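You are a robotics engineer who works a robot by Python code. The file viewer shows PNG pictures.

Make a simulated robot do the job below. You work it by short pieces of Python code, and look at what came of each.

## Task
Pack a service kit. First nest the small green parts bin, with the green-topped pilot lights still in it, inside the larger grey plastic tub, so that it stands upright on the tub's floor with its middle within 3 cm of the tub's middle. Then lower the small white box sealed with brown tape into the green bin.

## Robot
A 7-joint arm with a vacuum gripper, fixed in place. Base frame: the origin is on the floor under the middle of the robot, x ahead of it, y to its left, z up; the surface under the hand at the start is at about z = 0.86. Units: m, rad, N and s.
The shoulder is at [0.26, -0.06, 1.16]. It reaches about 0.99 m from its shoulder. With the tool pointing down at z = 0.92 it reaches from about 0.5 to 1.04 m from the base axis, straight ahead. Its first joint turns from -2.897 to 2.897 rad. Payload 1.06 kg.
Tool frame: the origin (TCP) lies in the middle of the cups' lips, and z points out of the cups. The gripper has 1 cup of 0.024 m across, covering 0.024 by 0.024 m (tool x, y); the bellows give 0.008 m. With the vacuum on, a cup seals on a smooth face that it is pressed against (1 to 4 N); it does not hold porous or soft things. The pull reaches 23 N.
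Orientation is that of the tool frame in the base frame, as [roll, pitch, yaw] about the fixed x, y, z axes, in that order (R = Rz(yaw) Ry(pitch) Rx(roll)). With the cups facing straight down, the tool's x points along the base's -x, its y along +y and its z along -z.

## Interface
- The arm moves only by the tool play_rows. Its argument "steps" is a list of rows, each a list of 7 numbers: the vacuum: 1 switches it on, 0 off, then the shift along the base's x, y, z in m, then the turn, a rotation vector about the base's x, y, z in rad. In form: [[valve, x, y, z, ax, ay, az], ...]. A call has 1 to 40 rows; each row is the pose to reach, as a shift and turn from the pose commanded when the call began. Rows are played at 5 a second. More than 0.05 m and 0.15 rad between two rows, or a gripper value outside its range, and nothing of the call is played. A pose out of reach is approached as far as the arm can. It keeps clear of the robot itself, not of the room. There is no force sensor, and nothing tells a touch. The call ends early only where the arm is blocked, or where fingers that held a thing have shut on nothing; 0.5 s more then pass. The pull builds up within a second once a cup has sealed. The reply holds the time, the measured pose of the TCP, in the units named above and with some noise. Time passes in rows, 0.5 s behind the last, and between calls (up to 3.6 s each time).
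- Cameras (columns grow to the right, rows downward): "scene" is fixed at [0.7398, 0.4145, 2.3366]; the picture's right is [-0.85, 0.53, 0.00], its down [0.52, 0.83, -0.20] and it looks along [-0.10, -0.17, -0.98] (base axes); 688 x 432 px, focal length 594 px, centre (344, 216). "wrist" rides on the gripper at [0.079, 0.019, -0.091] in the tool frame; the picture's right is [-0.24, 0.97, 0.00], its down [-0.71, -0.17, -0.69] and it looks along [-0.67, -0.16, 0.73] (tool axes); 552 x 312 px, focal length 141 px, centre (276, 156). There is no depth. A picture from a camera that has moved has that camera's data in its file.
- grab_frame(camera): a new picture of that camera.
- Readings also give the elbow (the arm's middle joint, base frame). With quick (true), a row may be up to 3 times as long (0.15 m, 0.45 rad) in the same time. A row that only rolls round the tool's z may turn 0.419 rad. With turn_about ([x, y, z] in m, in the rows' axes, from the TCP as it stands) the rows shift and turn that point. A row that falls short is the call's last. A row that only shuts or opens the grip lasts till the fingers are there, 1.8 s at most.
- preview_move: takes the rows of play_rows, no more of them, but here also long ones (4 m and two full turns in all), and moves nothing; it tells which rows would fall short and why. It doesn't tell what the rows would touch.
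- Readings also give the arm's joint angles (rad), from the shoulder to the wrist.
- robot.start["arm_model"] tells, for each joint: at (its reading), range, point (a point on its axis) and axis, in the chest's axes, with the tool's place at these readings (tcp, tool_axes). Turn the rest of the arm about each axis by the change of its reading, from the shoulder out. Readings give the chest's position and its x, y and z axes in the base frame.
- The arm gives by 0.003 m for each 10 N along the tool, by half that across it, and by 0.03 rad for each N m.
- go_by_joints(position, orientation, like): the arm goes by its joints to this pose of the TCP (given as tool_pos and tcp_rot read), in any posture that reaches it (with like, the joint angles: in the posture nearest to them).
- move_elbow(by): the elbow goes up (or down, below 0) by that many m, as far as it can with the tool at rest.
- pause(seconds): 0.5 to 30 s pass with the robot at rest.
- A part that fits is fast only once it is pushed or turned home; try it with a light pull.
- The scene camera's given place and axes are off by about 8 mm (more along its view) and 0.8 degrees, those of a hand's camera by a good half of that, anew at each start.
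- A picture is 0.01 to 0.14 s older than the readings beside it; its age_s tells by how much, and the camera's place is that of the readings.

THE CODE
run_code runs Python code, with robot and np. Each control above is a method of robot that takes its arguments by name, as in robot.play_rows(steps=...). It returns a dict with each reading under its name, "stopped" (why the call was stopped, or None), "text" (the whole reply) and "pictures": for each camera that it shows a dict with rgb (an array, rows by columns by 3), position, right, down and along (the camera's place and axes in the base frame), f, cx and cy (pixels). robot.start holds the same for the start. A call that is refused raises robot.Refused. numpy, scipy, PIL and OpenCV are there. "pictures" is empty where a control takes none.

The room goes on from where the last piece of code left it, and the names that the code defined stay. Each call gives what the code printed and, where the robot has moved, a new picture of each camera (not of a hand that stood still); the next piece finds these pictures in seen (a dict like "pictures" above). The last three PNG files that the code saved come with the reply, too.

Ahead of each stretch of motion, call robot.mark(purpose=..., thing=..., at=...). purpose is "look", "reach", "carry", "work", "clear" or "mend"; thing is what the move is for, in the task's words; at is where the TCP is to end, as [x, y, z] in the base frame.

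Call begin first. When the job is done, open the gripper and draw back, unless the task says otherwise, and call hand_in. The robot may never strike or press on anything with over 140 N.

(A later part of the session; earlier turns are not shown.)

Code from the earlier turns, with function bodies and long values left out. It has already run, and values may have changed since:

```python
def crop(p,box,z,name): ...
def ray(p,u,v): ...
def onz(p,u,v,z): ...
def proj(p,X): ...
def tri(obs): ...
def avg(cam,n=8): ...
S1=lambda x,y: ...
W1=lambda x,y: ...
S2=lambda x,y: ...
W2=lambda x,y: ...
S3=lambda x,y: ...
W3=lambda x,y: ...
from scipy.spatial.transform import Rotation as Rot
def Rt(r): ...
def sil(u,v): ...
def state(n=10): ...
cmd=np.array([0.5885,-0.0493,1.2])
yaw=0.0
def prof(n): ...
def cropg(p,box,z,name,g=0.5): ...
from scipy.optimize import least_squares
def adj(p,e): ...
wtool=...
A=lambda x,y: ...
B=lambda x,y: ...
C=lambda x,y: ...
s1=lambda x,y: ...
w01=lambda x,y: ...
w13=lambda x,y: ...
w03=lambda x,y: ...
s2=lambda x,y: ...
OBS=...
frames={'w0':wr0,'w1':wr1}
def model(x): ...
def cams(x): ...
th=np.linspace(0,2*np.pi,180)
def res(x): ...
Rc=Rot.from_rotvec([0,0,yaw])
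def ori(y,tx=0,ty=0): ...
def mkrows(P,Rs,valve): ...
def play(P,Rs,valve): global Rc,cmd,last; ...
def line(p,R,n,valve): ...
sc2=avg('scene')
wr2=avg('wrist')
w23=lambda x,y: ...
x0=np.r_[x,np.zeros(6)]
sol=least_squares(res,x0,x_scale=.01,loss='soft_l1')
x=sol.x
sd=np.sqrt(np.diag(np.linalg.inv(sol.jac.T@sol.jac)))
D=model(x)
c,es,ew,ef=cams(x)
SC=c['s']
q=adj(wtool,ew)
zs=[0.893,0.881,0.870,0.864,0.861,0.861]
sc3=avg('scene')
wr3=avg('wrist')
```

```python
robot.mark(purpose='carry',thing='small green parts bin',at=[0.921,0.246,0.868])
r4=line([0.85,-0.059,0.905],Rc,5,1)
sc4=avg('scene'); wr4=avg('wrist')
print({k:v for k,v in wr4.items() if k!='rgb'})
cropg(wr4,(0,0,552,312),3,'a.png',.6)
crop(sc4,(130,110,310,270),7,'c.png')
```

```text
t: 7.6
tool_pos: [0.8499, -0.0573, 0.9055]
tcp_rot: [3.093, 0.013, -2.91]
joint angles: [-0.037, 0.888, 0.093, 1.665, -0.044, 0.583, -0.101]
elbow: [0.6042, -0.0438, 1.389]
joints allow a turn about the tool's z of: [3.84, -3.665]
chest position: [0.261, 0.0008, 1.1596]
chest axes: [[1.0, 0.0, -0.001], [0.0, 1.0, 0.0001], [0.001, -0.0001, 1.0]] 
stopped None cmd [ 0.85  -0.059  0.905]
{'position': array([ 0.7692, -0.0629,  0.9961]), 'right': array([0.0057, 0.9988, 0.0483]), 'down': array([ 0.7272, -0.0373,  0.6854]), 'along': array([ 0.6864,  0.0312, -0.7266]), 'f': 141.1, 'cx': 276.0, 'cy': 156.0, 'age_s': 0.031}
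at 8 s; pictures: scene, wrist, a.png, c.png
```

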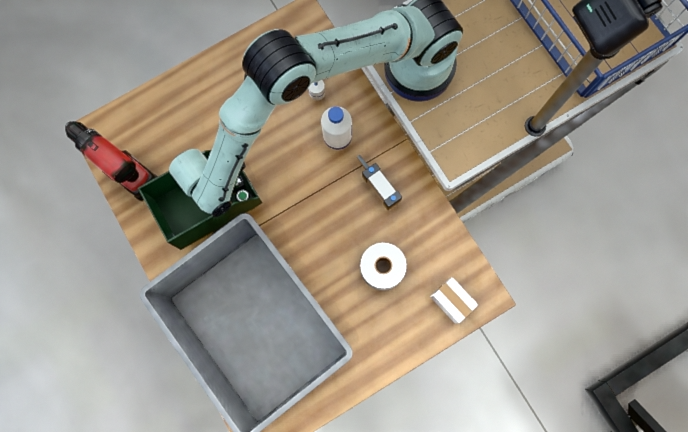

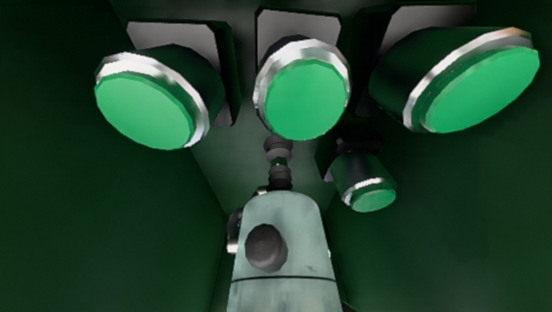

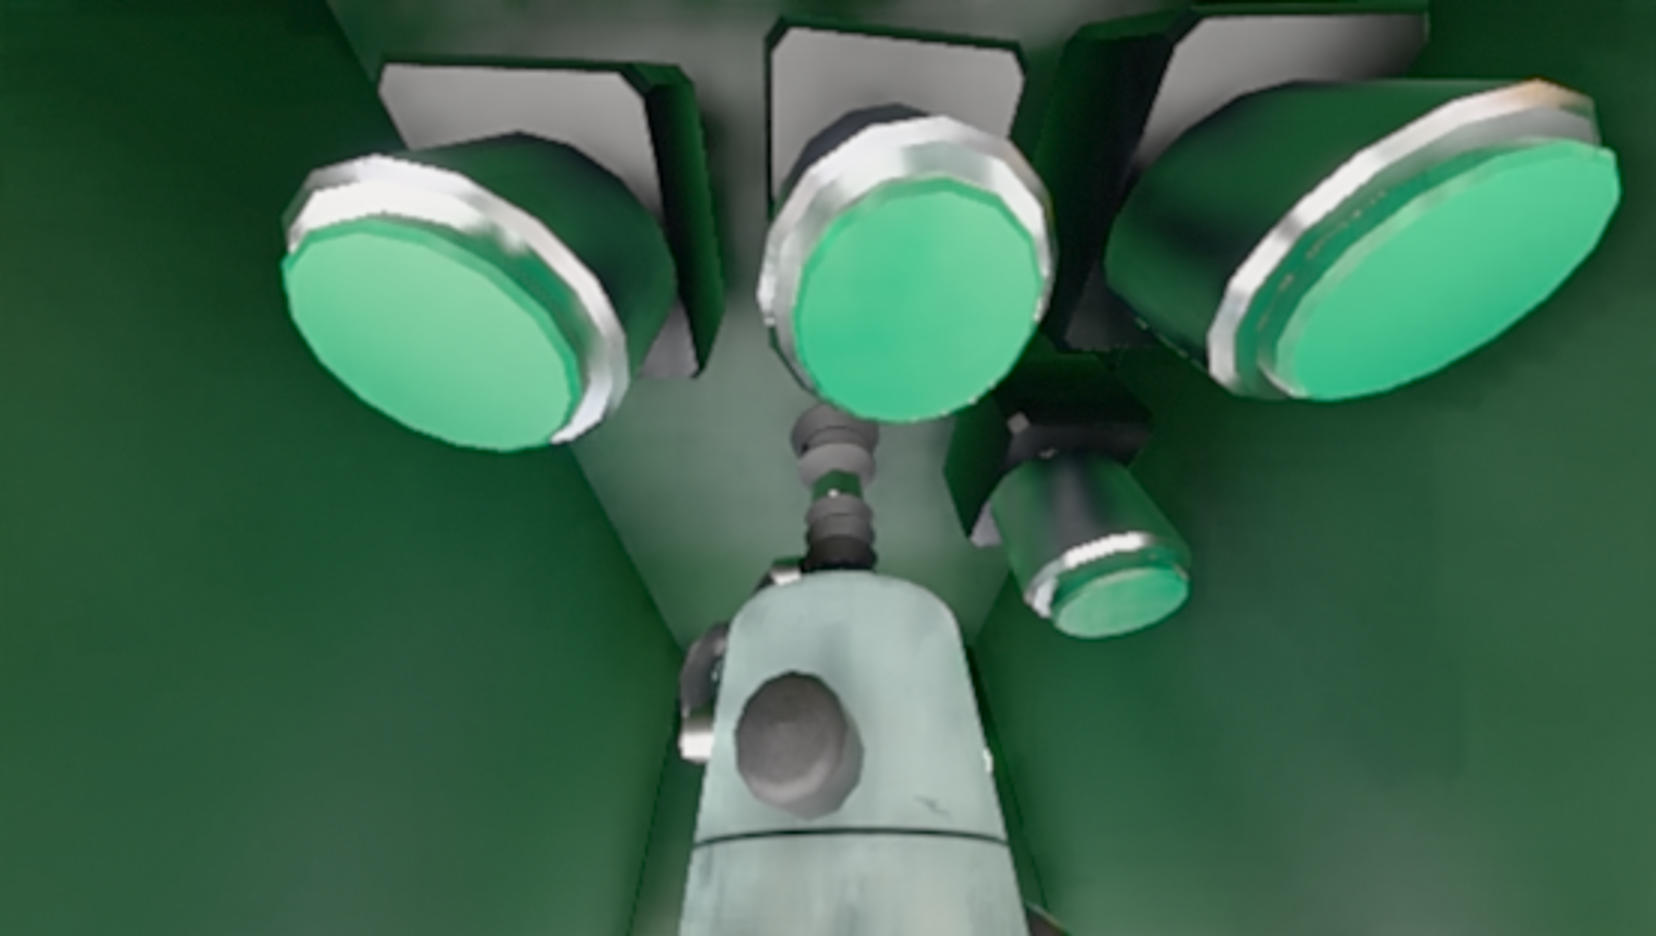

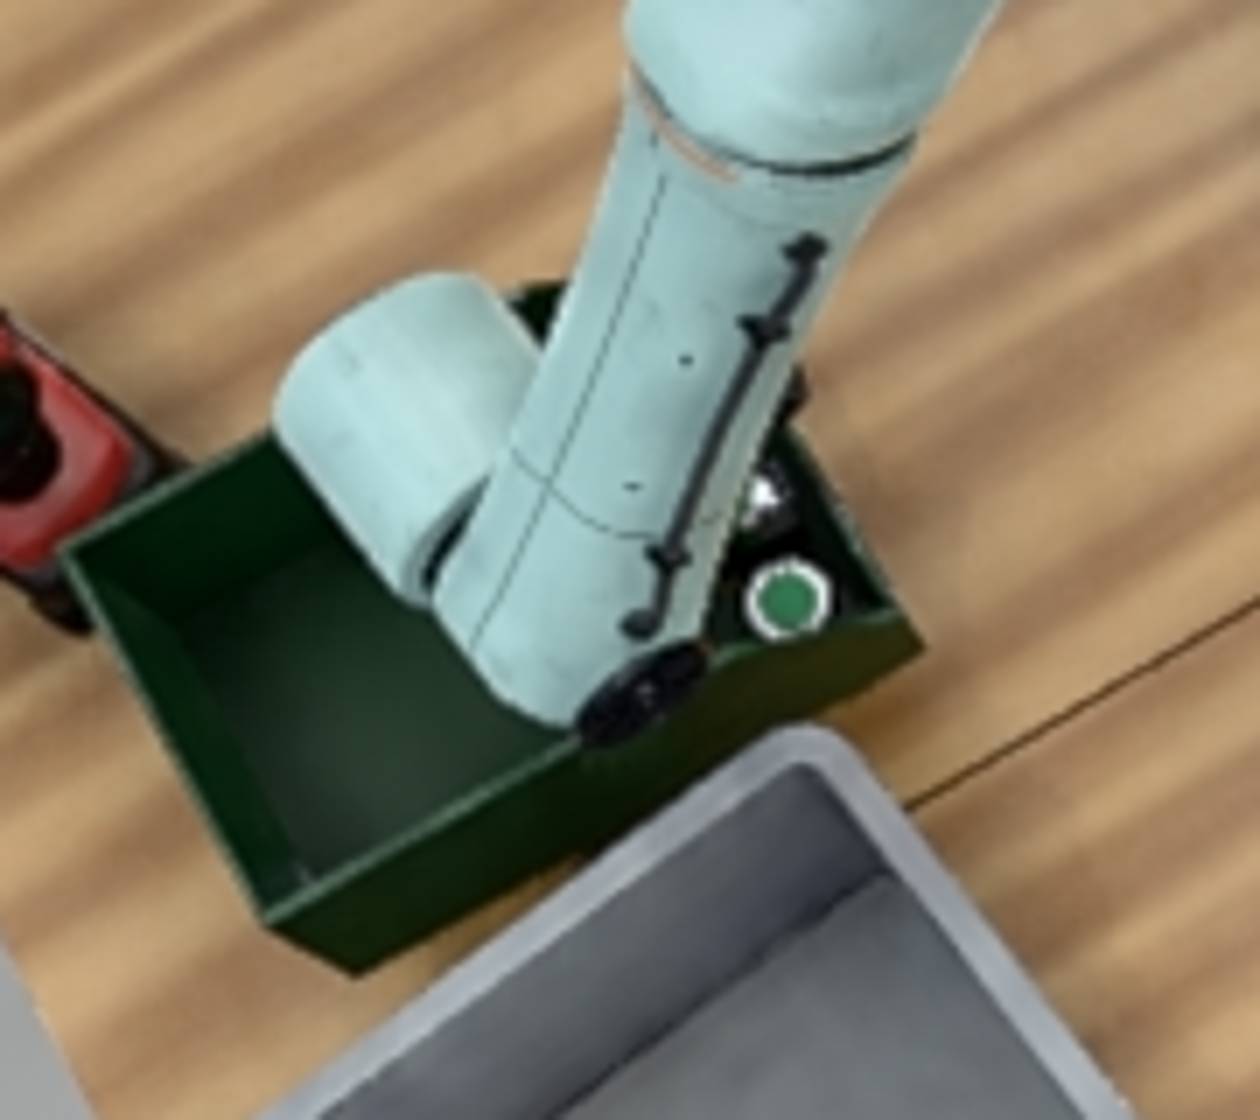

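```python
print('drill rear',tri([(c['w1'],598/3,690/3),(SC,110+95/6,70+610/6)]), onz(c['w1'],647/3,670/3,1.04))
def ss(t,a,b):
    u=np.clip((t-a)/(b-a),0,1);return .5-.5*np.cos(np.pi*u)
def tz(t,a,b,r=.25):
    u=np.clip((t-a)/(b-a),0,1);v=1/(1-r)
    return np.where(u<r,v*u*u/(2*r),np.where(u>1-r,1-v*(1-u)**2/(2*r),v*(u-r/2)))
T=np.arange(1,31);G=np.array([0.9204,0.2454])
k=ss(T,6.5,23.5);kr=tz(T,6.5,23.5)
Z=0.905+(1.105-.905)*ss(T,0,9)-(1.105-.90)*ss(T,21,30)
P=[np.r_[cmd[:2]+(G-cmd[:2])*a,z] for a,z in zip(k,Z)]
Rs=[Rot.from_rotvec([0,0,1.685*a])*Rc for a in kr]
rows=mkrows(P,Rs,1);print(np.c_[np.array(P),kr*1.685])
print(robot.preview_move(steps=rows)['text'])
```

```text
drill rear (array([ 0.9835, -0.169 ,  1.053 ]), [array([ 0.7, -0.1]), array([-0.1, -0.4])]) [ 0.9923 -0.1518  1.04  ]
[[ 0.85   -0.059   0.911   0.    ]
 [ 0.85   -0.059   0.9284  0.    ]
 [ 0.85   -0.059   0.955   0.    ]
 [ 0.85   -0.059   0.9876  0.    ]
 [ 0.85   -0.059   1.0224  0.    ]
 [ 0.85   -0.059   1.055   0.    ]
 [ 0.8502 -0.0584  1.0816  0.0039]
 [ 0.8513 -0.0532  1.099   0.035 ]
 [ 0.8537 -0.043   1.105   0.0972]
 [ 0.8571 -0.0283  1.105   0.1905]
 [ 0.8615 -0.0093  1.105   0.3139]
 [ 0.8667  0.0131  1.105   0.446 ]
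 [ 0.8725  0.0382  1.105   0.5782]
 [ 0.8787  0.0652  1.105   0.7103]
 [ 0.8852  0.0932  1.105   0.8425]
 [ 0.8917  0.1212  1.105   0.9747]
 [ 0.8979  0.1482  1.105   1.1068]
 [ 0.9037  0.1733  1.105   1.239 ]
 [ 0.9089  0.1957  1.105   1.3711]
 [ 0.9133  0.2147  1.105   1.4945]
 [ 0.9167  0.2294  1.105   1.5878]
 [ 0.9191  0.2396  1.0988  1.65  ]
 [ 0.9202  0.2448  1.081   1.6811]
 [ 0.9204  0.2454  1.0537  1.685 ]
 [ 0.9204  0.2454  1.0203  1.685 ]
 [ 0.9204  0.2454  0.9847  1.685 ]
 [ 0.9204  0.2454  0.9513  1.685 ]
 [ 0.9204  0.2454  0.924   1.685 ]
 [ 0.9204  0.2454  0.9062  1.685 ]
 [ 0.9204  0.2454  0.9     1.685 ]]
every row is in reach
at 8 s; pictures: scene, wrist
```

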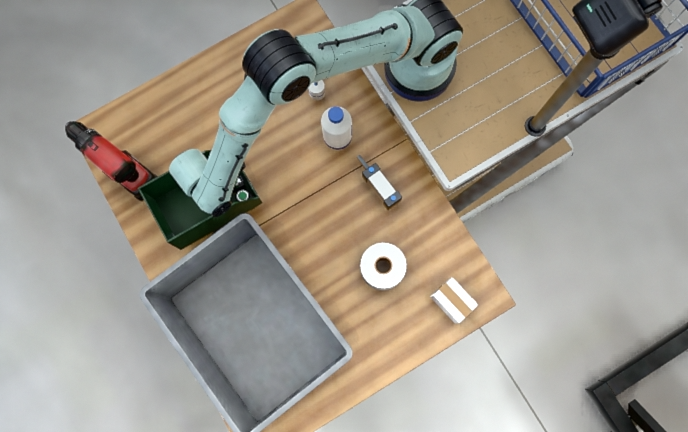

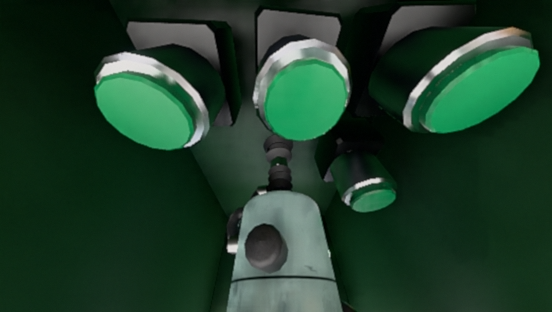

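```python
P=[p+np.array([0,0.009,0])*a*(1-b) for p,a,b in zip(P,ss(T,0,3),k)]
r5=play(P,Rs,1)
sc5=avg('scene'); wr5=avg('wrist')
print({k:v for k,v in wr5.items() if k!='rgb'})
cropg(sc5,(130,200,370,432),5,'c.png',.7)
```

```text
t: 13.9
tool_pos: [0.9176, 0.2457, 0.8996]
tcp_rot: [3.099, 0.013, -1.223]
joint angles: [-0.307, 1.213, 0.471, 1.04, -0.496, 1.03, -1.147]
elbow: [0.6382, 0.0753, 1.2694]
joints allow a turn about the tool's z of: [4.538, -2.094]
chest position: [0.2611, 0.0011, 1.1595]
chest axes: [[1.0, 0.0, -0.0011], [0.0, 1.0, -0.0002], [0.0011, 0.0002, 1.0]] 
stopped None cmd [0.9204 0.2454 0.9   ]
{'position': array([0.9318, 0.1666, 0.9902]), 'right': array([-0.9929, -0.1096,  0.0456]), 'down': array([-0.0487,  0.7256,  0.6863]), 'along': array([-0.1083,  0.6793, -0.7258]), 'f': 141.1, 'cx': 276.0, 'cy': 156.0, 'age_s': 0.023}
at 14 s; pictures: scene, wrist, c.png
```

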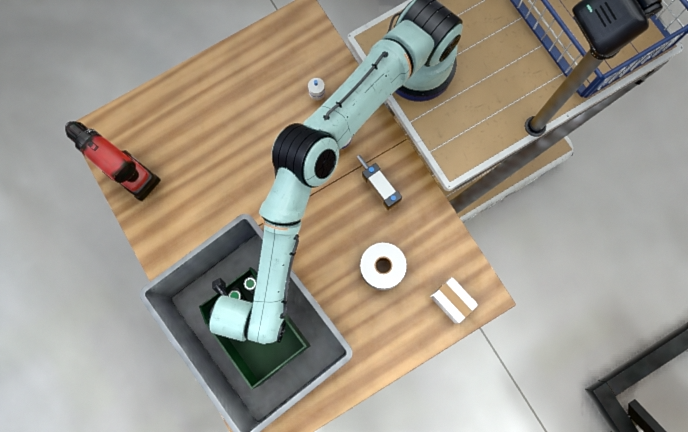

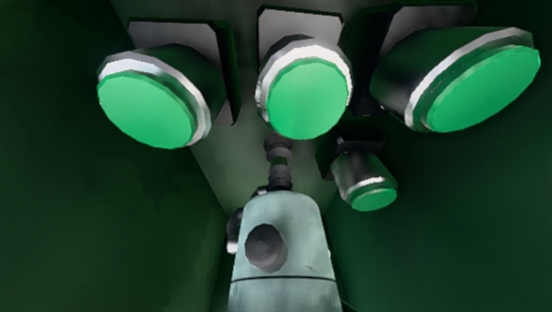

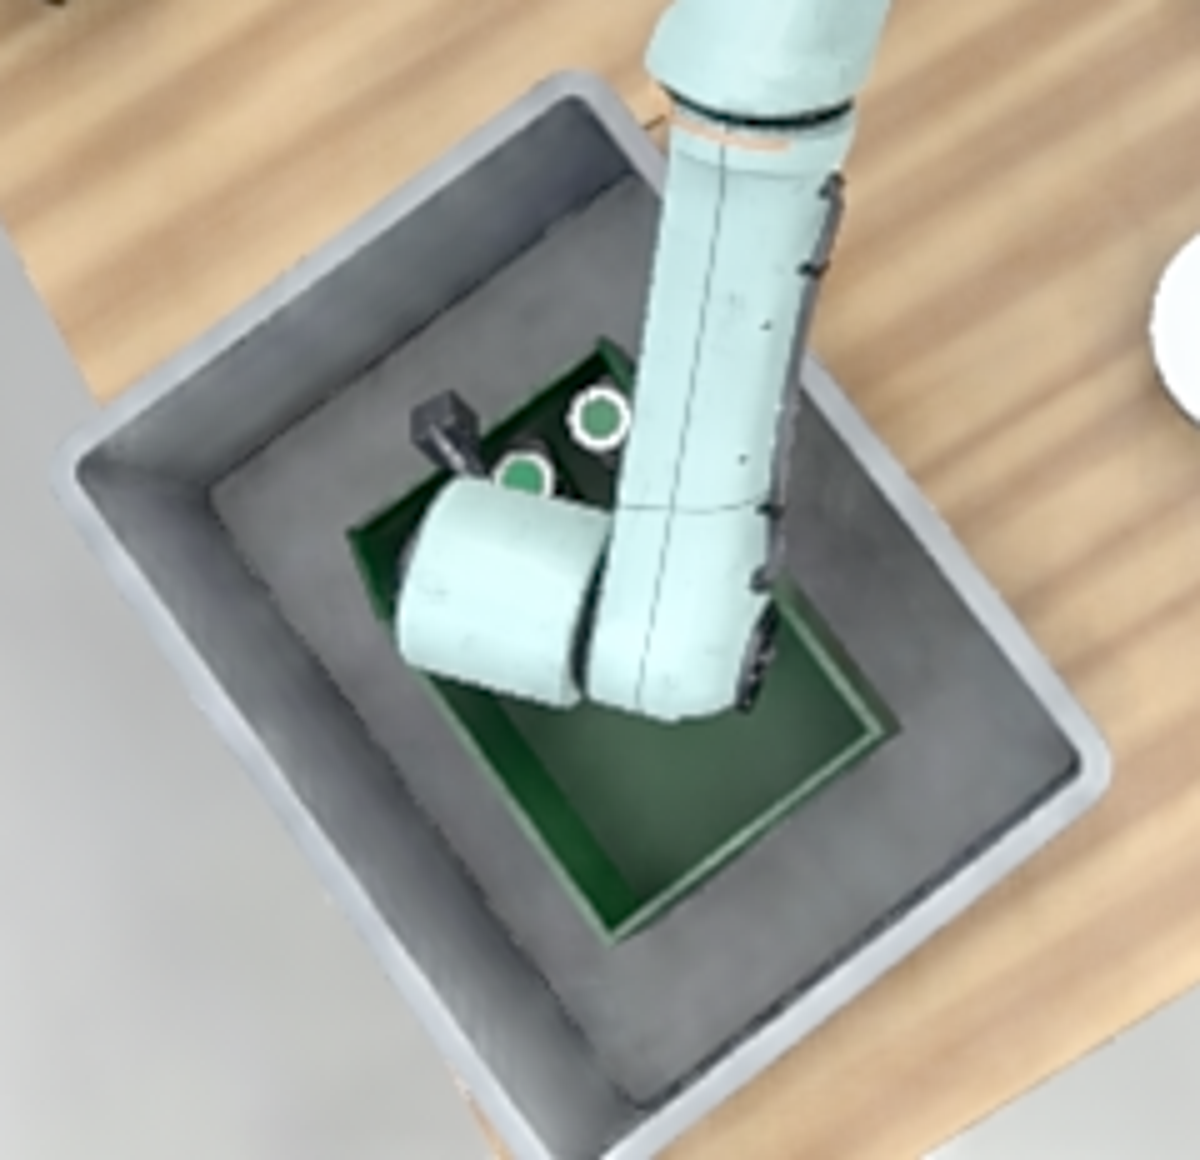

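```python
zb=0.865+0.0365
cs=[onz(SC,*s1(u,v)[1:],zb+h) for u,v,h in[(345,532,.05),(604,336,.05),(884,730,.107),(612,946,.107)]]
print(np.array(cs),np.mean(cs,0),x[9:11])
for z in(.89,.905,.92):
    b=np.array([onz(SC,420+u/14,265+v/14,z) for u,v in[(447,165),(822,555),(553,822),(180,425)]])
    print(z,b.mean(0),np.linalg.norm(b[1]-b[0]),np.linalg.norm(b[2]-b[1]),np.degrees(np.arctan2(*(b[1]-b[0]+b[2]-b[3])[[1,0]])))
print(onz(SC,420+140/14,265+440/14,.865),onz(SC,420+497/14,265+822/14,.865),[onz(SC,420+553/14,265+822/14,z) for z in(.9,.91,.92)])
```

```text
[[1.0045 0.1666 0.9515]
 [0.8562 0.1495 0.9515]
 [0.8311 0.376  1.0085]
 [0.9787 0.3938 1.0085]] [0.9177 0.2715 0.98  ] [0.919  0.2657]
0.89 [0.475  0.4658 0.89  ] 0.0917590581314134 0.06618175498550556 101.35397051480686
0.905 [0.4778 0.4652 0.905 ] 0.09081225405029675 0.06549886702880917 101.35397051480686
0.92 [0.4805 0.4647 0.92  ] 0.08986544996918003 0.0648159790721129 101.35397051480687
[0.5199 0.4264 0.865 ] [0.5026 0.5145 0.865 ] [array([0.5  , 0.517, 0.9  ]), array([0.5017, 0.5163, 0.91  ]), array([0.5033, 0.5156, 0.92  ])]
at 14 s; pictures: none, as the robot has not moved
```

```python
robot.mark(purpose='carry',thing='small green parts bin',at=[0.921,0.241,0.866])
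r6=play([[0.9206,0.2440,0.894],[0.921,0.242,0.883],[0.921,0.241,0.874],[0.921,0.241,0.869],[0.921,0.241,0.866]],[Rc]*5,1)
sc6=avg('scene'); wr6=avg('wrist')
print({k:v for k,v in wr6.items() if k!='rgb'})
cropg(sc6,(130,200,370,432),5,'c.png',.7)
cropg(wr5,(0,0,552,312),3,'a.png',.6)
cropg(wr6,(0,0,552,312),3,'b.png',.6)
```

```text
t: 15.2
tool_pos: [0.9204, 0.2414, 0.8696]
tcp_rot: [3.1, 0.012, -1.225]
joint angles: [-0.307, 1.264, 0.457, 1.025, -0.508, 0.995, -1.15]
elbow: [0.6398, 0.0758, 1.2519]
joints allow a turn about the tool's z of: [4.538, -2.094]
chest position: [0.2608, 0.0009, 1.1596]
chest axes: [[1.0, 0.0, -0.0008], [0.0, 1.0, 0.0], [0.0008, 0.0, 1.0]] 
stopped None cmd [0.921 0.241 0.866]
{'position': array([0.9347, 0.1618, 0.9583]), 'right': array([-0.9929, -0.1106,  0.0434]), 'down': array([-0.0511,  0.727 ,  0.6847]), 'along': array([-0.1073,  0.6777, -0.7275]), 'f': 141.1, 'cx': 276.0, 'cy': 156.0, 'age_s': 0.038}
at 15 s; pictures: scene, wrist, c.png, a.png, b.png
```

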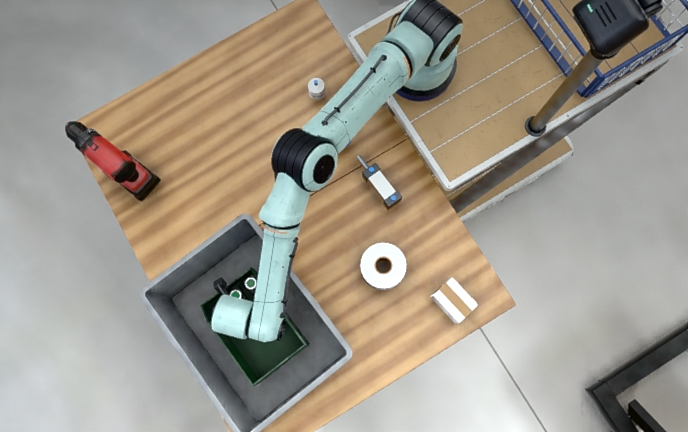

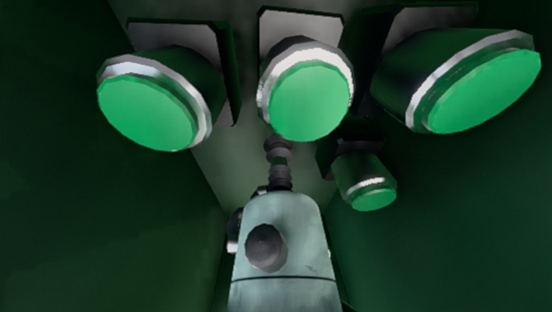

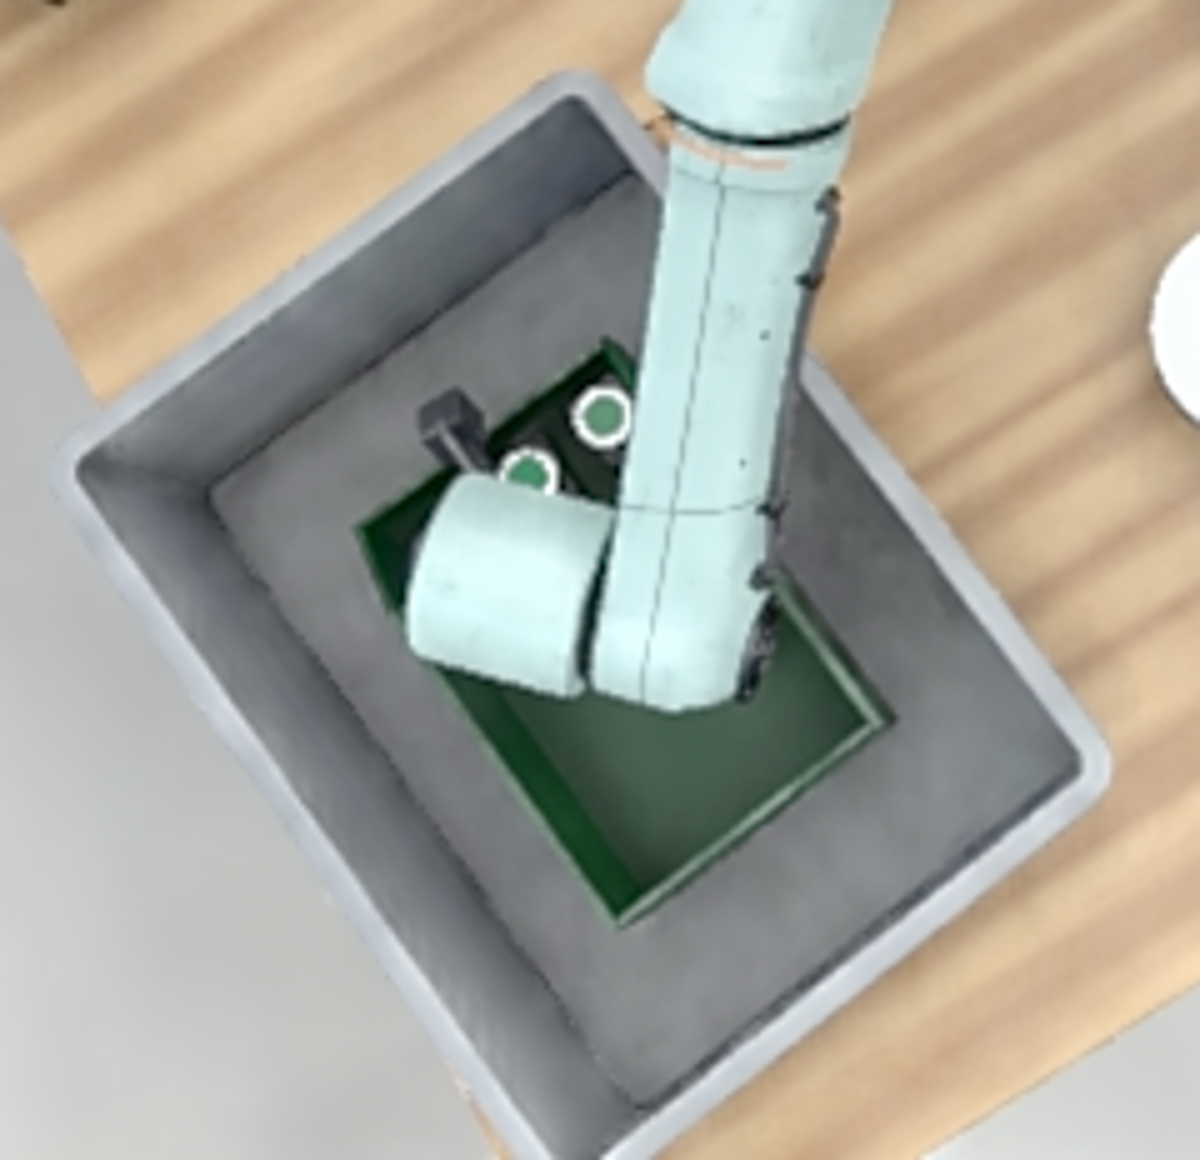

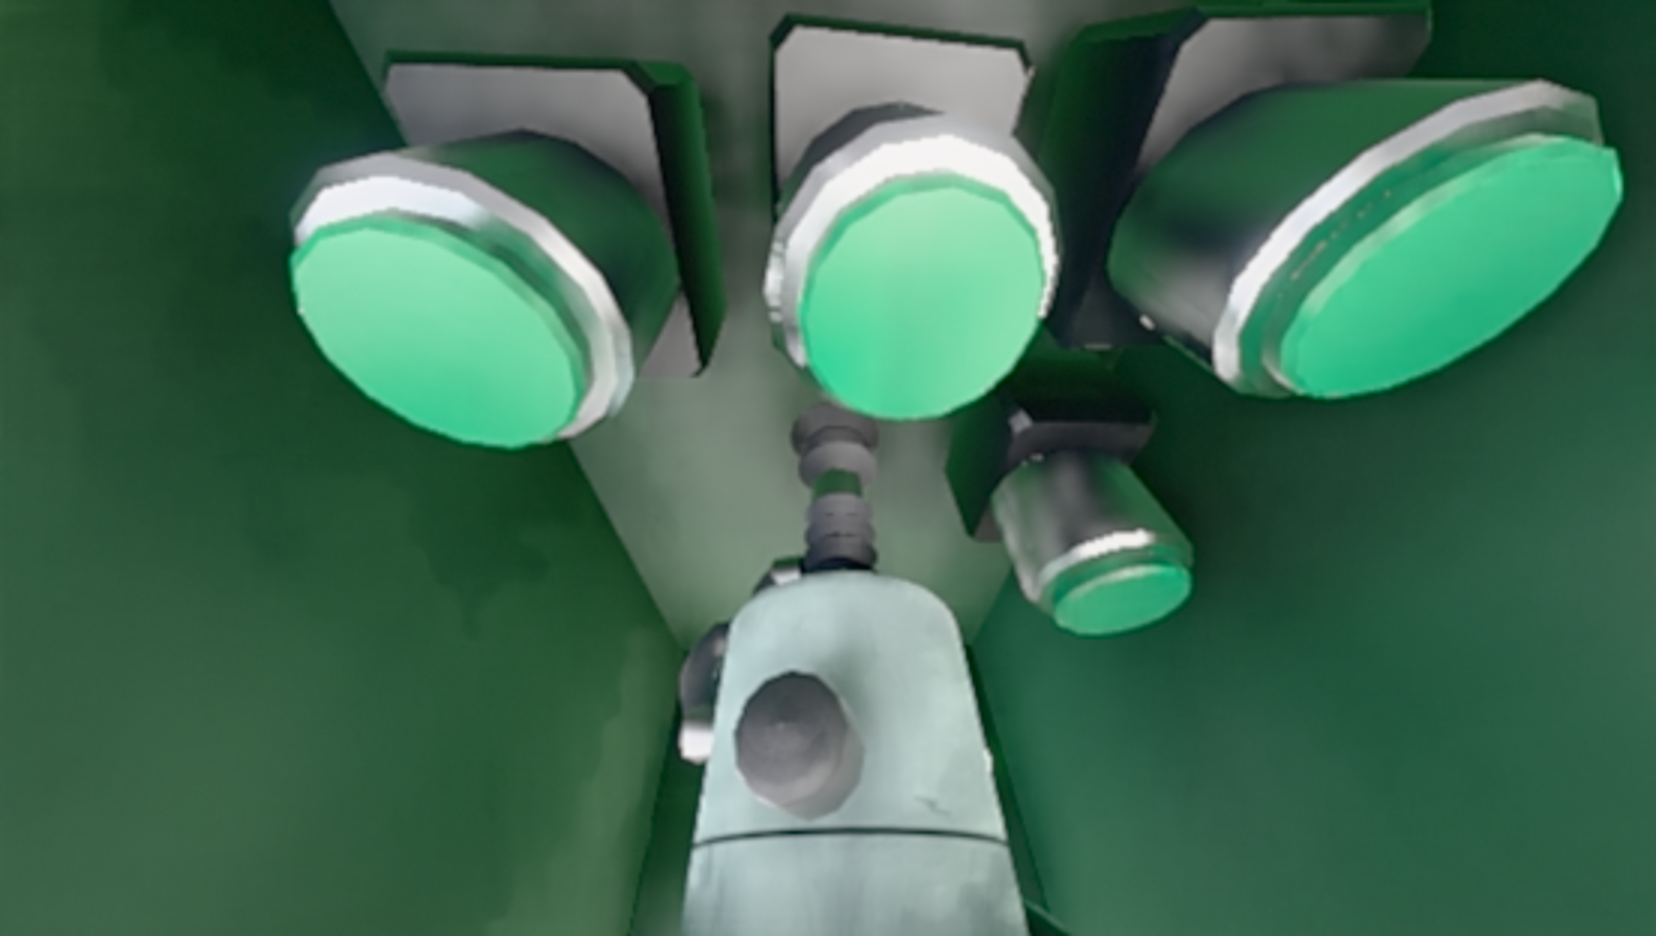

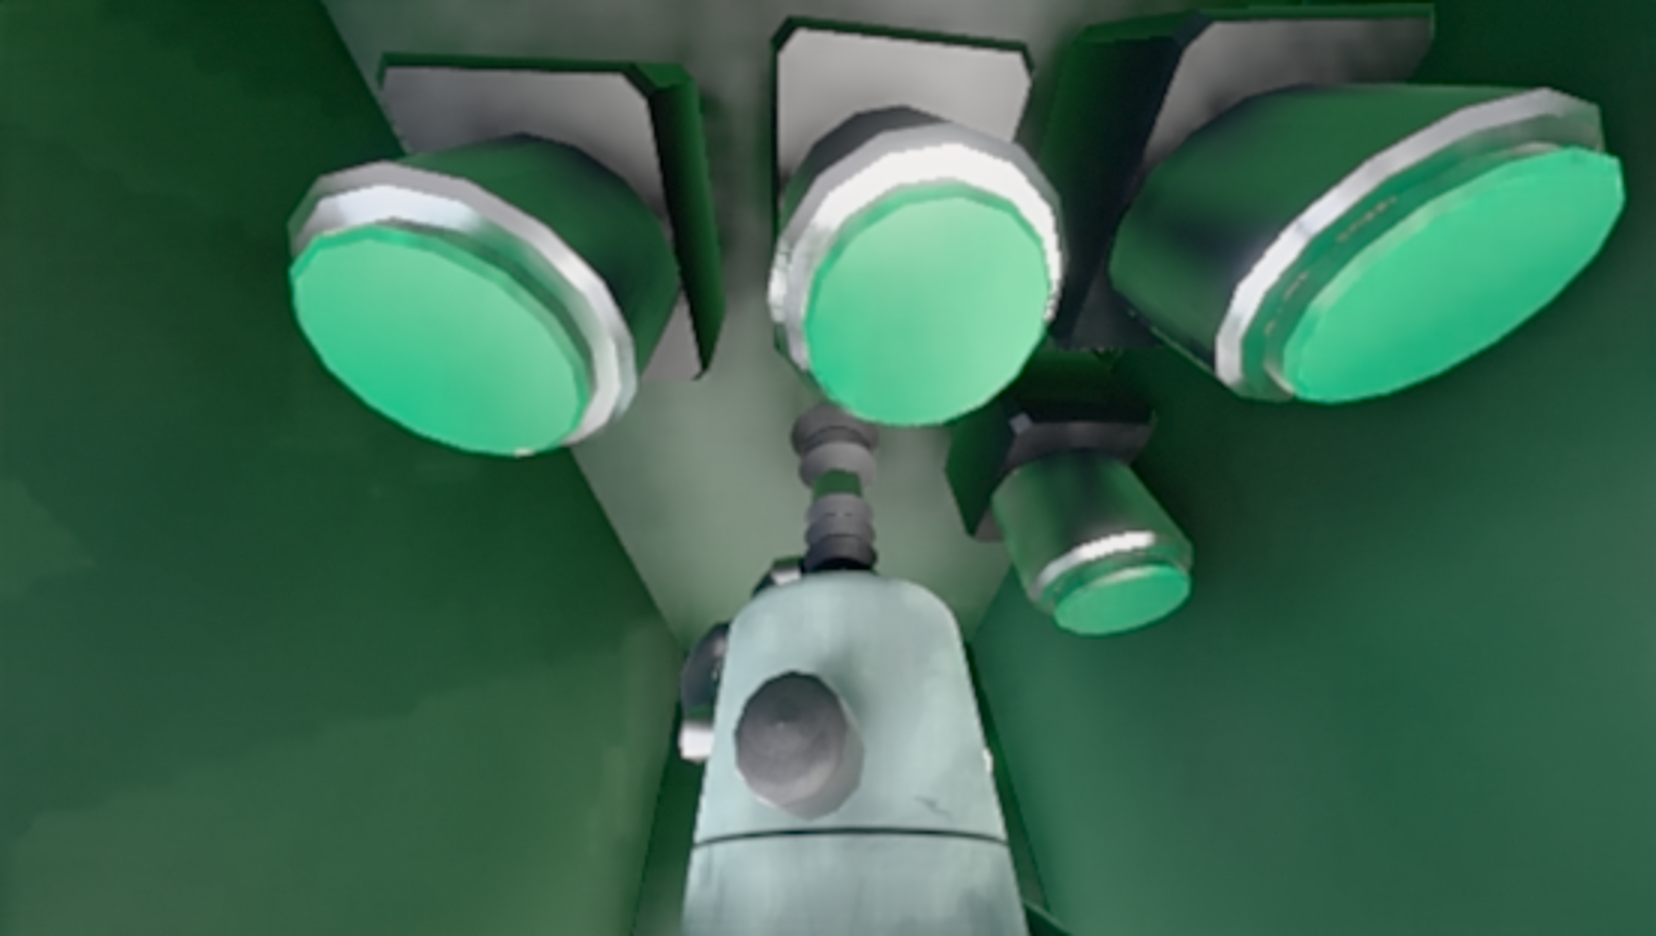

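```python
robot.mark(purpose='clear',thing='small green parts bin',at=[0.915,0.245,1.075])
T=np.arange(1,12);a=ss(T,3,11);b=ss(T,6,11)
Rg=ori(1.921);rv=(Rg*Rc.inv()).as_rotvec()
P=[np.array([.921-.006*j,.241+.004*j,.866+(1.075-.866)*i]) for i,j in zip(a,b)]
r7=play(P,[Rot.from_rotvec(rv*j)*Rc for j in b],0)
sc7=avg('scene'); wr7=avg('wrist')
print({k:v for k,v in wr7.items() if k!='rgb'})
cropg(sc7,(130,200,370,432),5,'c.png',.7)
cropg(wr7,(0,0,552,312),3,'a.png',.6)
cropg(wr7,(190,10,360,200),6,'b.png')
```

```text
t: 18.2
tool_pos: [0.914, 0.2462, 1.0754]
tcp_rot: [3.135, 0.005, -1.224]
joint angles: [-0.288, 0.958, 0.51, 1.072, -0.436, 1.215, -1.155]
elbow: [0.5994, 0.0583, 1.3717]
joints allow a turn about the tool's z of: [4.538, -2.094]
chest position: [0.2611, -0.0, 1.1576]
chest axes: [[1.0, 0.0, -0.0013], [0.0, 1.0, -0.0003], [0.0013, 0.0003, 1.0]] 
stopped None cmd [0.915 0.245 1.075]
{'position': array([0.9226, 0.1656, 1.1651]), 'right': array([-0.9939, -0.11  ,  0.0051]), 'down': array([-0.0764,  0.7218,  0.6879]), 'along': array([-0.0793,  0.6834, -0.7258]), 'f': 141.1, 'cx': 276.0, 'cy': 156.0, 'age_s': 0.017}
at 18 s; pictures: scene, wrist, c.png, a.png, b.png
```

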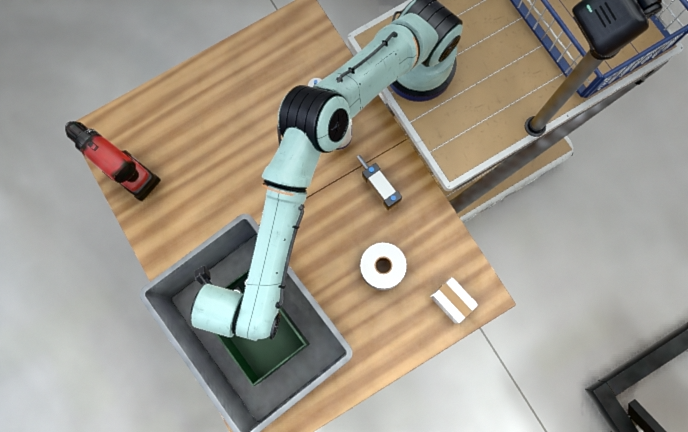

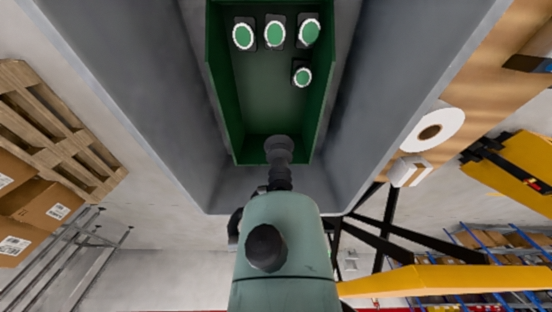

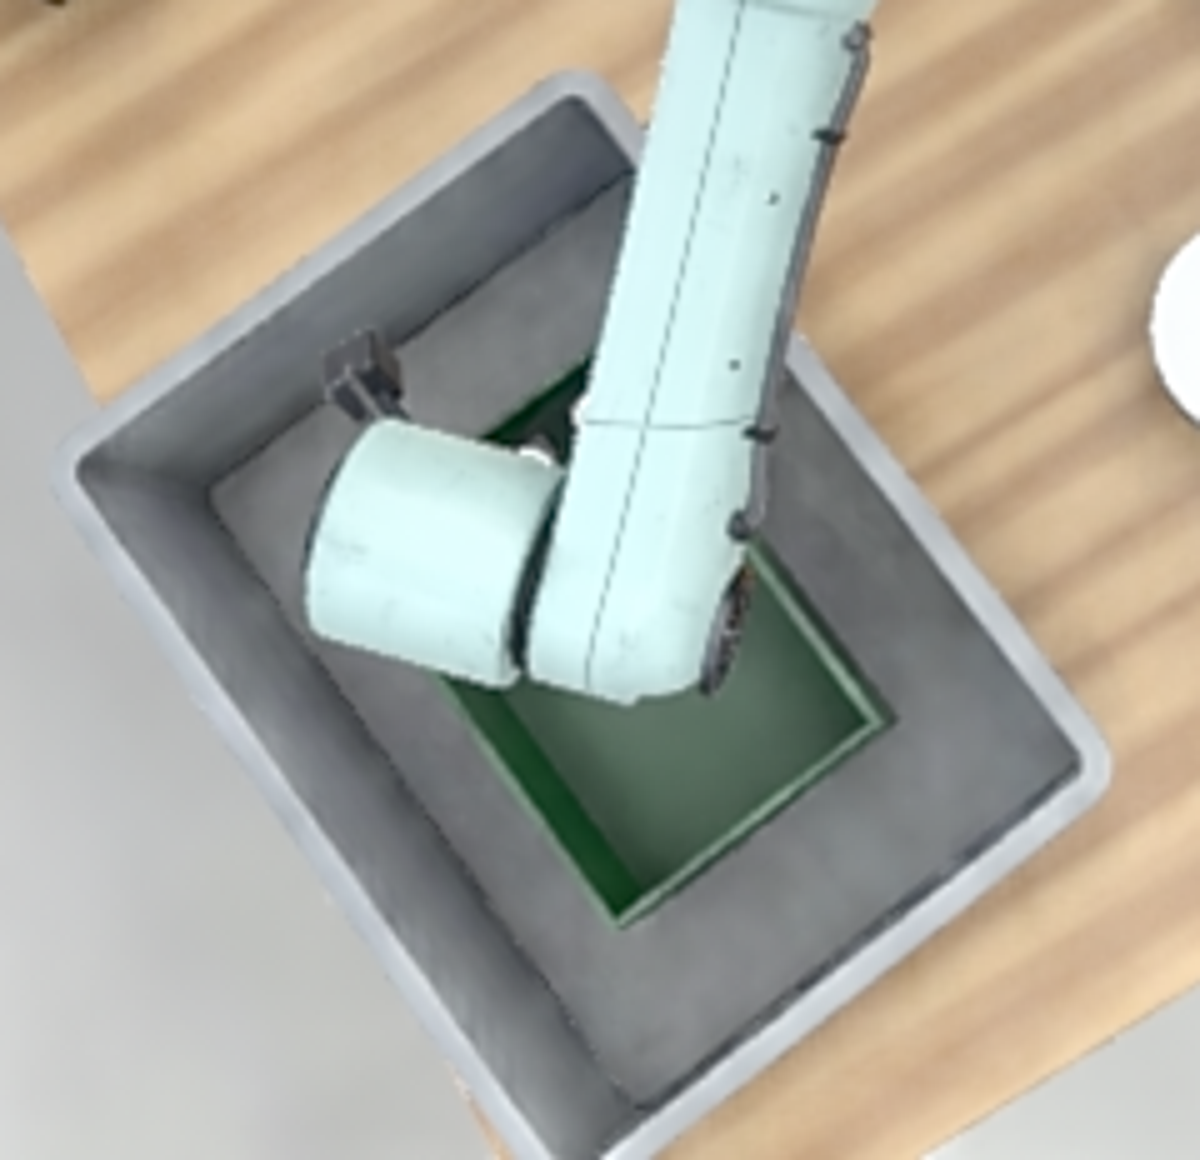

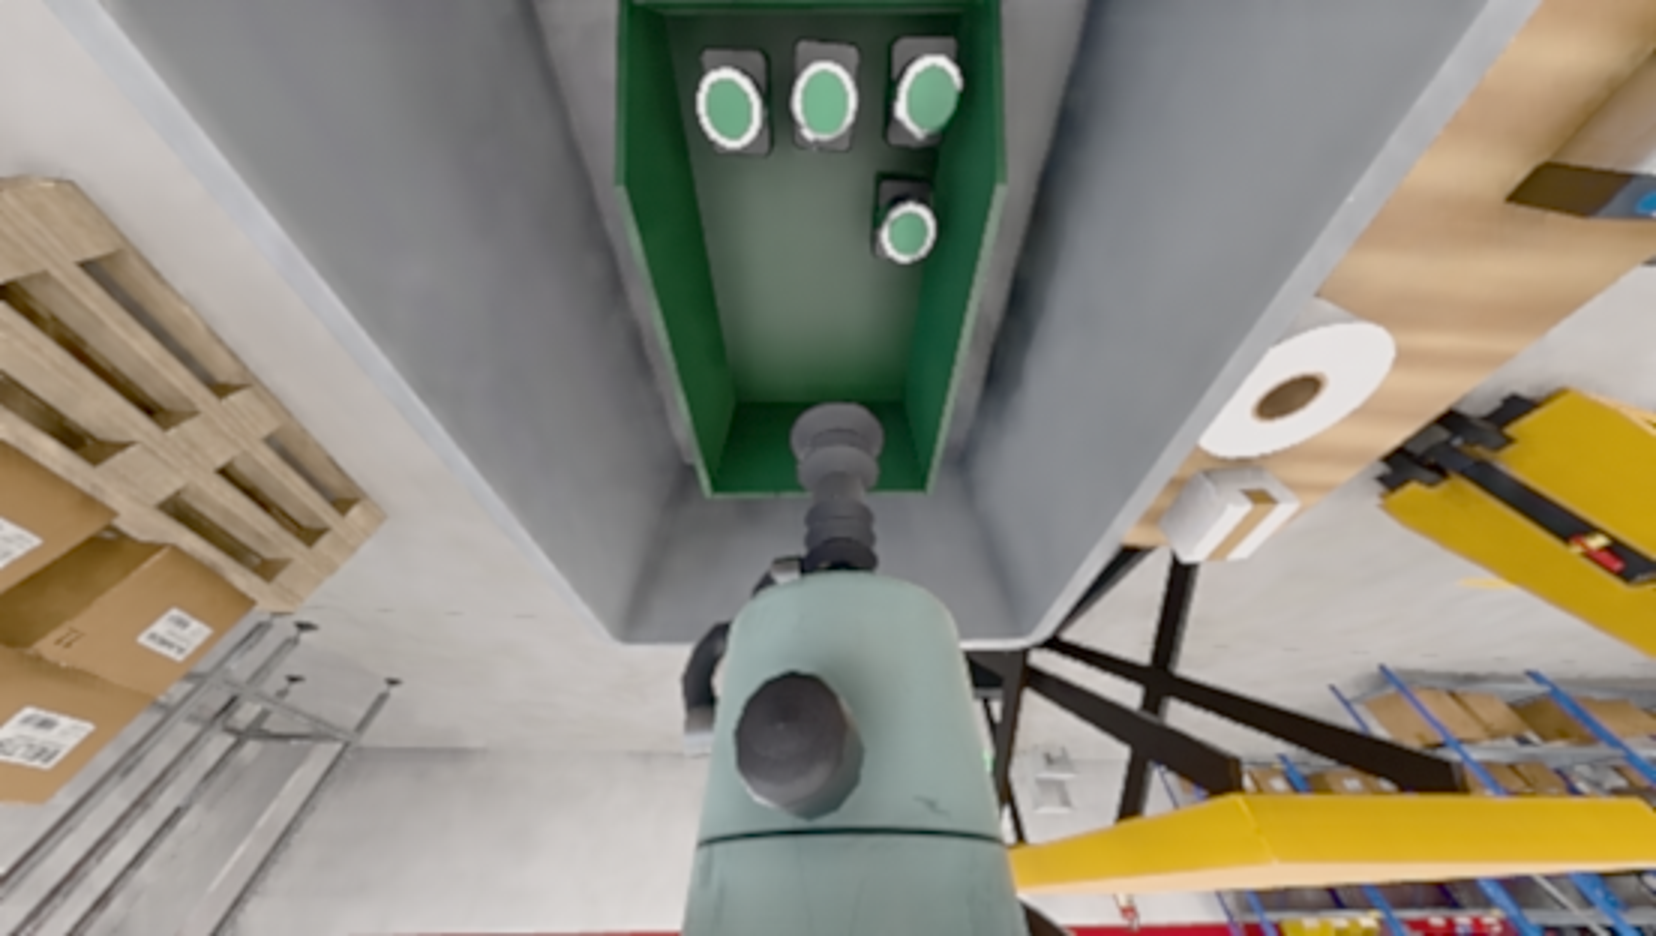

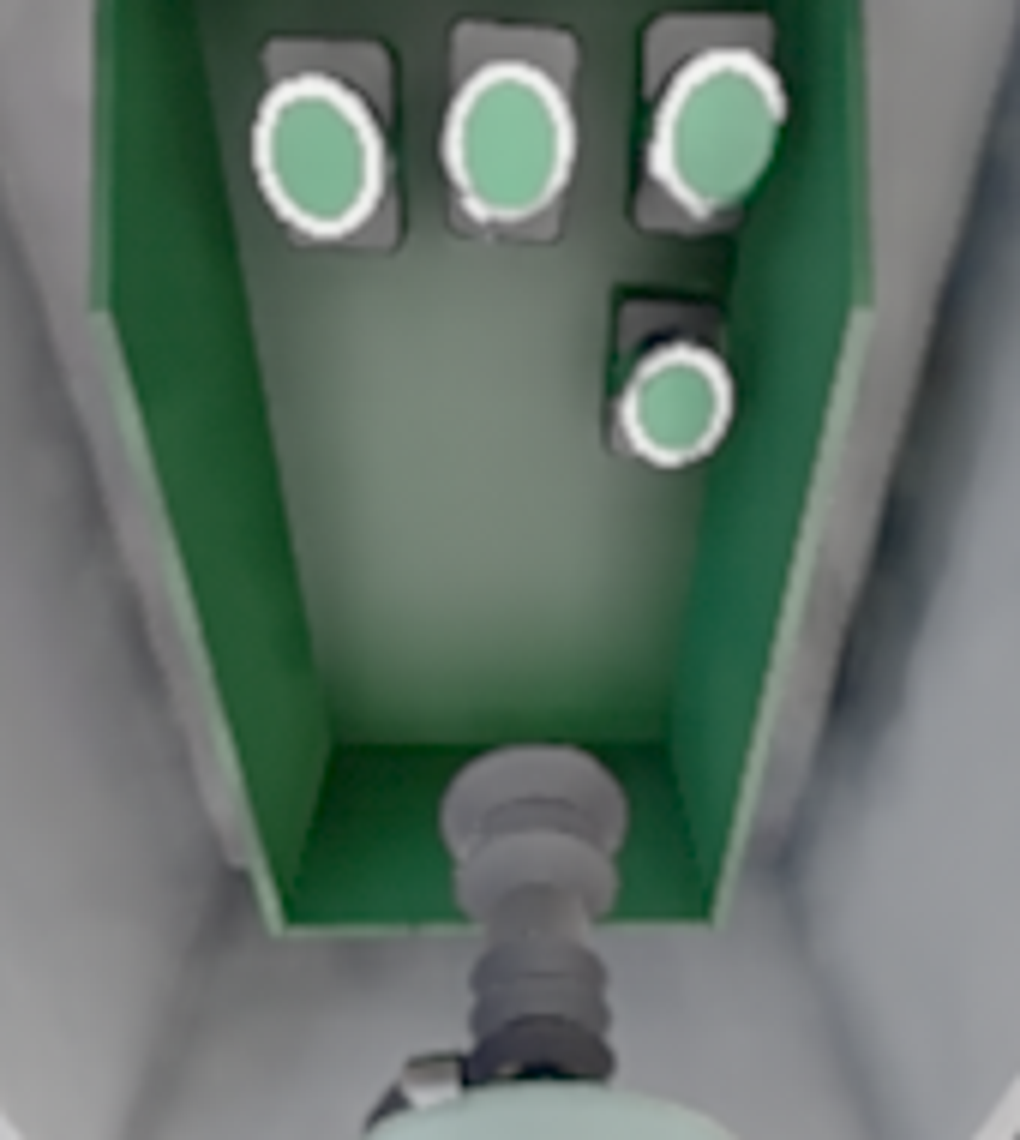

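```python
W7=adj(wr7,ew)
crop(wr7,(375,140,445,200),16,'a.png')
Bx=lambda u,v:(SC,420+u/14,265+v/14)
print(tri([Bx(447,165),(W7,1301/3,504/3)]),tri([Bx(553,822),(W7,1178/3,563/3)]),tri([Bx(822,555),(W7,1243/3,558/3)]),tri([Bx(322,298),(W7,1263/3,505/3)]),tri([Bx(686,688),(W7,1214/3,560/3)]),sep='\n')
print('roll',tri([(SC,383.5,265),(W7,1289/3,396/3)]))
cs=np.array([onz(W7,*A(u,v)[1:],.976) for u,v in[(90,310),(876,305),(728,930),(269,937)]]);print(cs)
print([onz(SC,*s1(u,v)[1:],.976) for u,v in[(884,719),(620,930)]])
print('l4',onz(W7,*A(675,404)[1:],.921))
T=np.arange(1,19);k=ss(T,0,18)
Z=1.075+0.02*ss(T,0,5)-(1.095-1.0)*ss(T,9,18)
P=[np.r_[cmd[:2]+(np.array([.481,.464])-cmd[:2])*a,z] for a,z in zip(k,Z)]
Rs=[ori(1.921+.083*a) for a in k]
print(np.array(P));print(robot.preview_move(steps=mkrows(P,Rs,0))['text'])
```

```text
(array([0.4557, 0.4137, 0.9099]), [array([-0. , -0.1]), array([-0.1,  0. ])])
(array([0.5016, 0.5166, 0.9086]), [array([-0. ,  0.1]), array([ 0.1, -0. ])])
(array([0.4371, 0.5023, 0.9078]), [array([ 0. , -0.2]), array([-0.2,  0.1])])
(array([0.4859, 0.4214, 0.9074]), [array([-0. , -0.2]), array([-0.3,  0.1])])
(array([0.4688, 0.508 , 0.9091]), [array([ 0.1, -0.7]), array([-0.6,  0.2])])
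roll (array([0.5818, 0.3034, 0.918 ]), [array([-0.1, -0.6]), array([-0.9,  0.5])])
[[1.0002 0.212  0.976 ]
 [0.8521 0.1947 0.976 ]
 [0.8304 0.3683 0.976 ]
 [0.9821 0.3876 0.976 ]]
[array([0.8309, 0.3709, 0.976 ]), array([0.9782, 0.3892, 0.976 ])]
l4 [0.8747 0.2287 0.921 ]
[[0.9117 0.2467 1.0769]
 [0.9019 0.2516 1.0819]
 [0.8859 0.2597 1.0881]
 [0.8642 0.2706 1.0931]
 [0.8375 0.2841 1.095 ]
 [0.8065 0.2997 1.095 ]
 [0.7722 0.317  1.095 ]
 [0.7357 0.3355 1.095 ]
 [0.698  0.3545 1.095 ]
 [0.6603 0.3735 1.0921]
 [0.6238 0.392  1.0839]
 [0.5895 0.4093 1.0713]
 [0.5585 0.4249 1.0557]
 [0.5318 0.4384 1.0393]
 [0.5101 0.4493 1.0237]
 [0.4941 0.4574 1.0111]
 [0.4843 0.4623 1.0029]
 [0.481  0.464  1.    ]]
every row is in reach
at 18 s; pictures: scene, wrist, a.png
```

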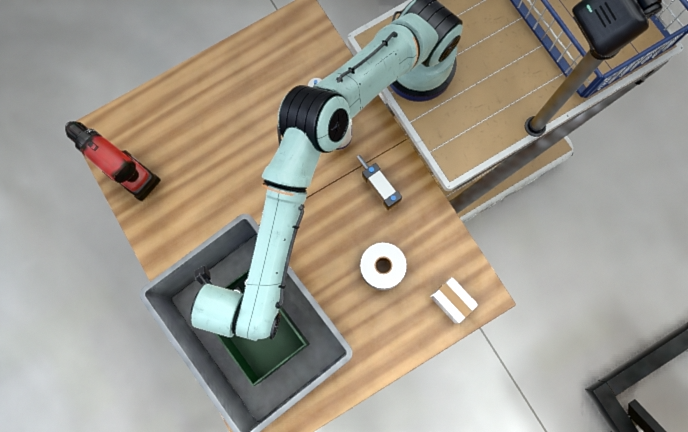

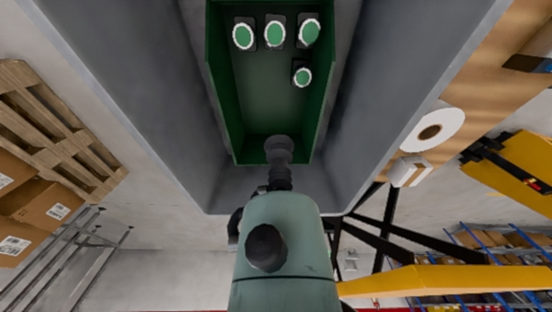

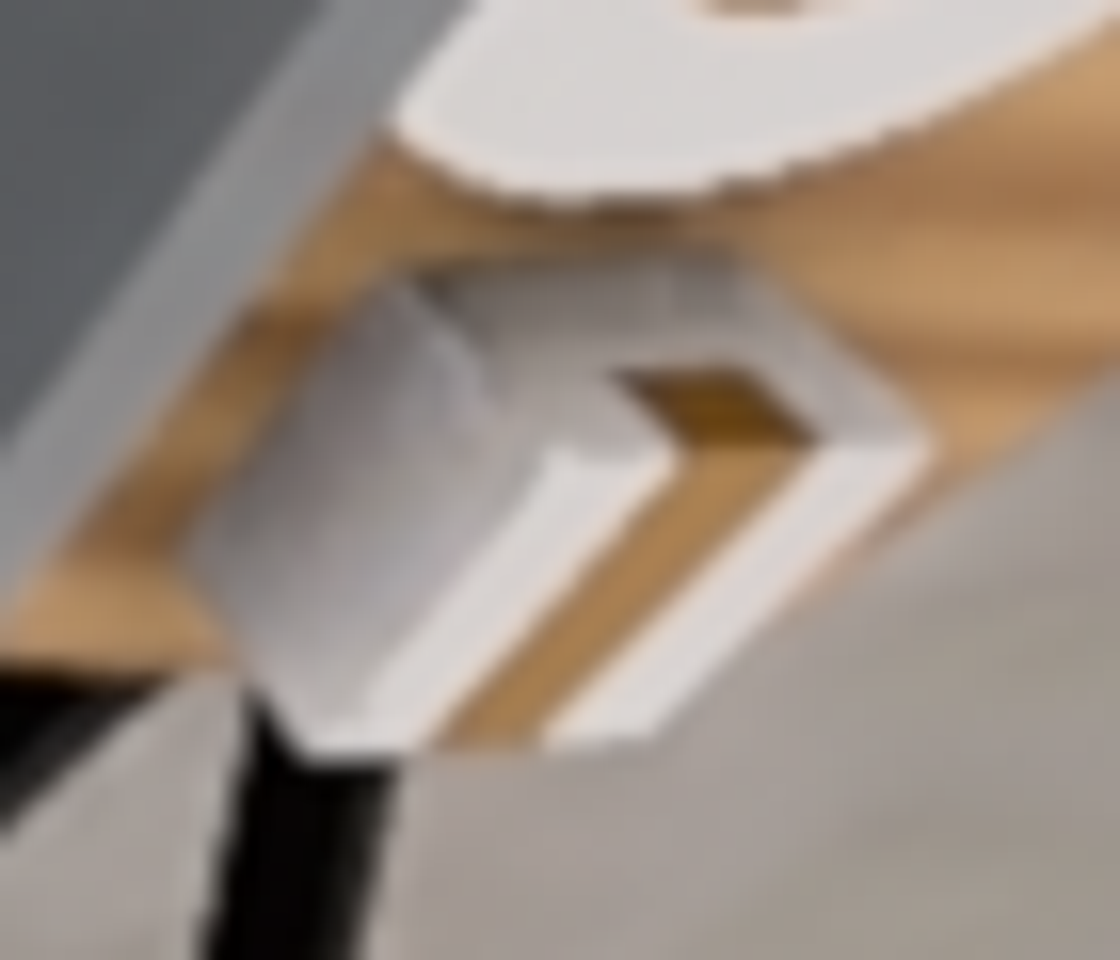

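```python
robot.mark(purpose='reach',thing='small white box sealed with brown tape',at=[0.478,0.465,0.905])
Z=1.075+0.012*ss(T,0,5)-(1.087-.965)*ss(T,8.5,18)
P=[np.r_[cmd[:2]+(np.array([.478,.465])-cmd[:2])*a,z] for a,z in zip(k,Z)]
r8=play(P,Rs,0)
sc8=avg('scene'); wr8=avg('wrist')
print({k:v for k,v in wr8.items() if k!='rgb'})
cropg(sc8,(130,200,370,432),5,'c.png',.7)
crop(wr8,(210,20,350,170),7,'a.png')
```

```text
t: 22.8
tool_pos: [0.4776, 0.4646, 0.9652]
tcp_rot: [-3.139, -0.005, -1.138]
joint angles: [-0.97, 0.757, 0.433, 1.843, -0.503, 0.651, -0.298]
elbow: [0.4216, 0.2058, 1.4365]
joints allow a turn about the tool's z of: [4.363, -3.142]
chest position: [0.2604, 0.0008, 1.1585]
chest axes: [[1.0, 0.0, -0.001], [0.0, 1.0, -0.0007], [0.001, 0.0007, 1.0]] 
stopped None cmd [0.478 0.465 0.965]
{'position': array([0.493 , 0.3859, 1.057 ]), 'right': array([-0.981 , -0.1939, -0.0032]), 'down': array([-0.1439,  0.7167,  0.6823]), 'along': array([-0.1301,  0.6699, -0.7311]), 'f': 141.1, 'cx': 276.0, 'cy': 156.0, 'age_s': 0.045}
at 23 s; pictures: scene, wrist, c.png, a.png
```

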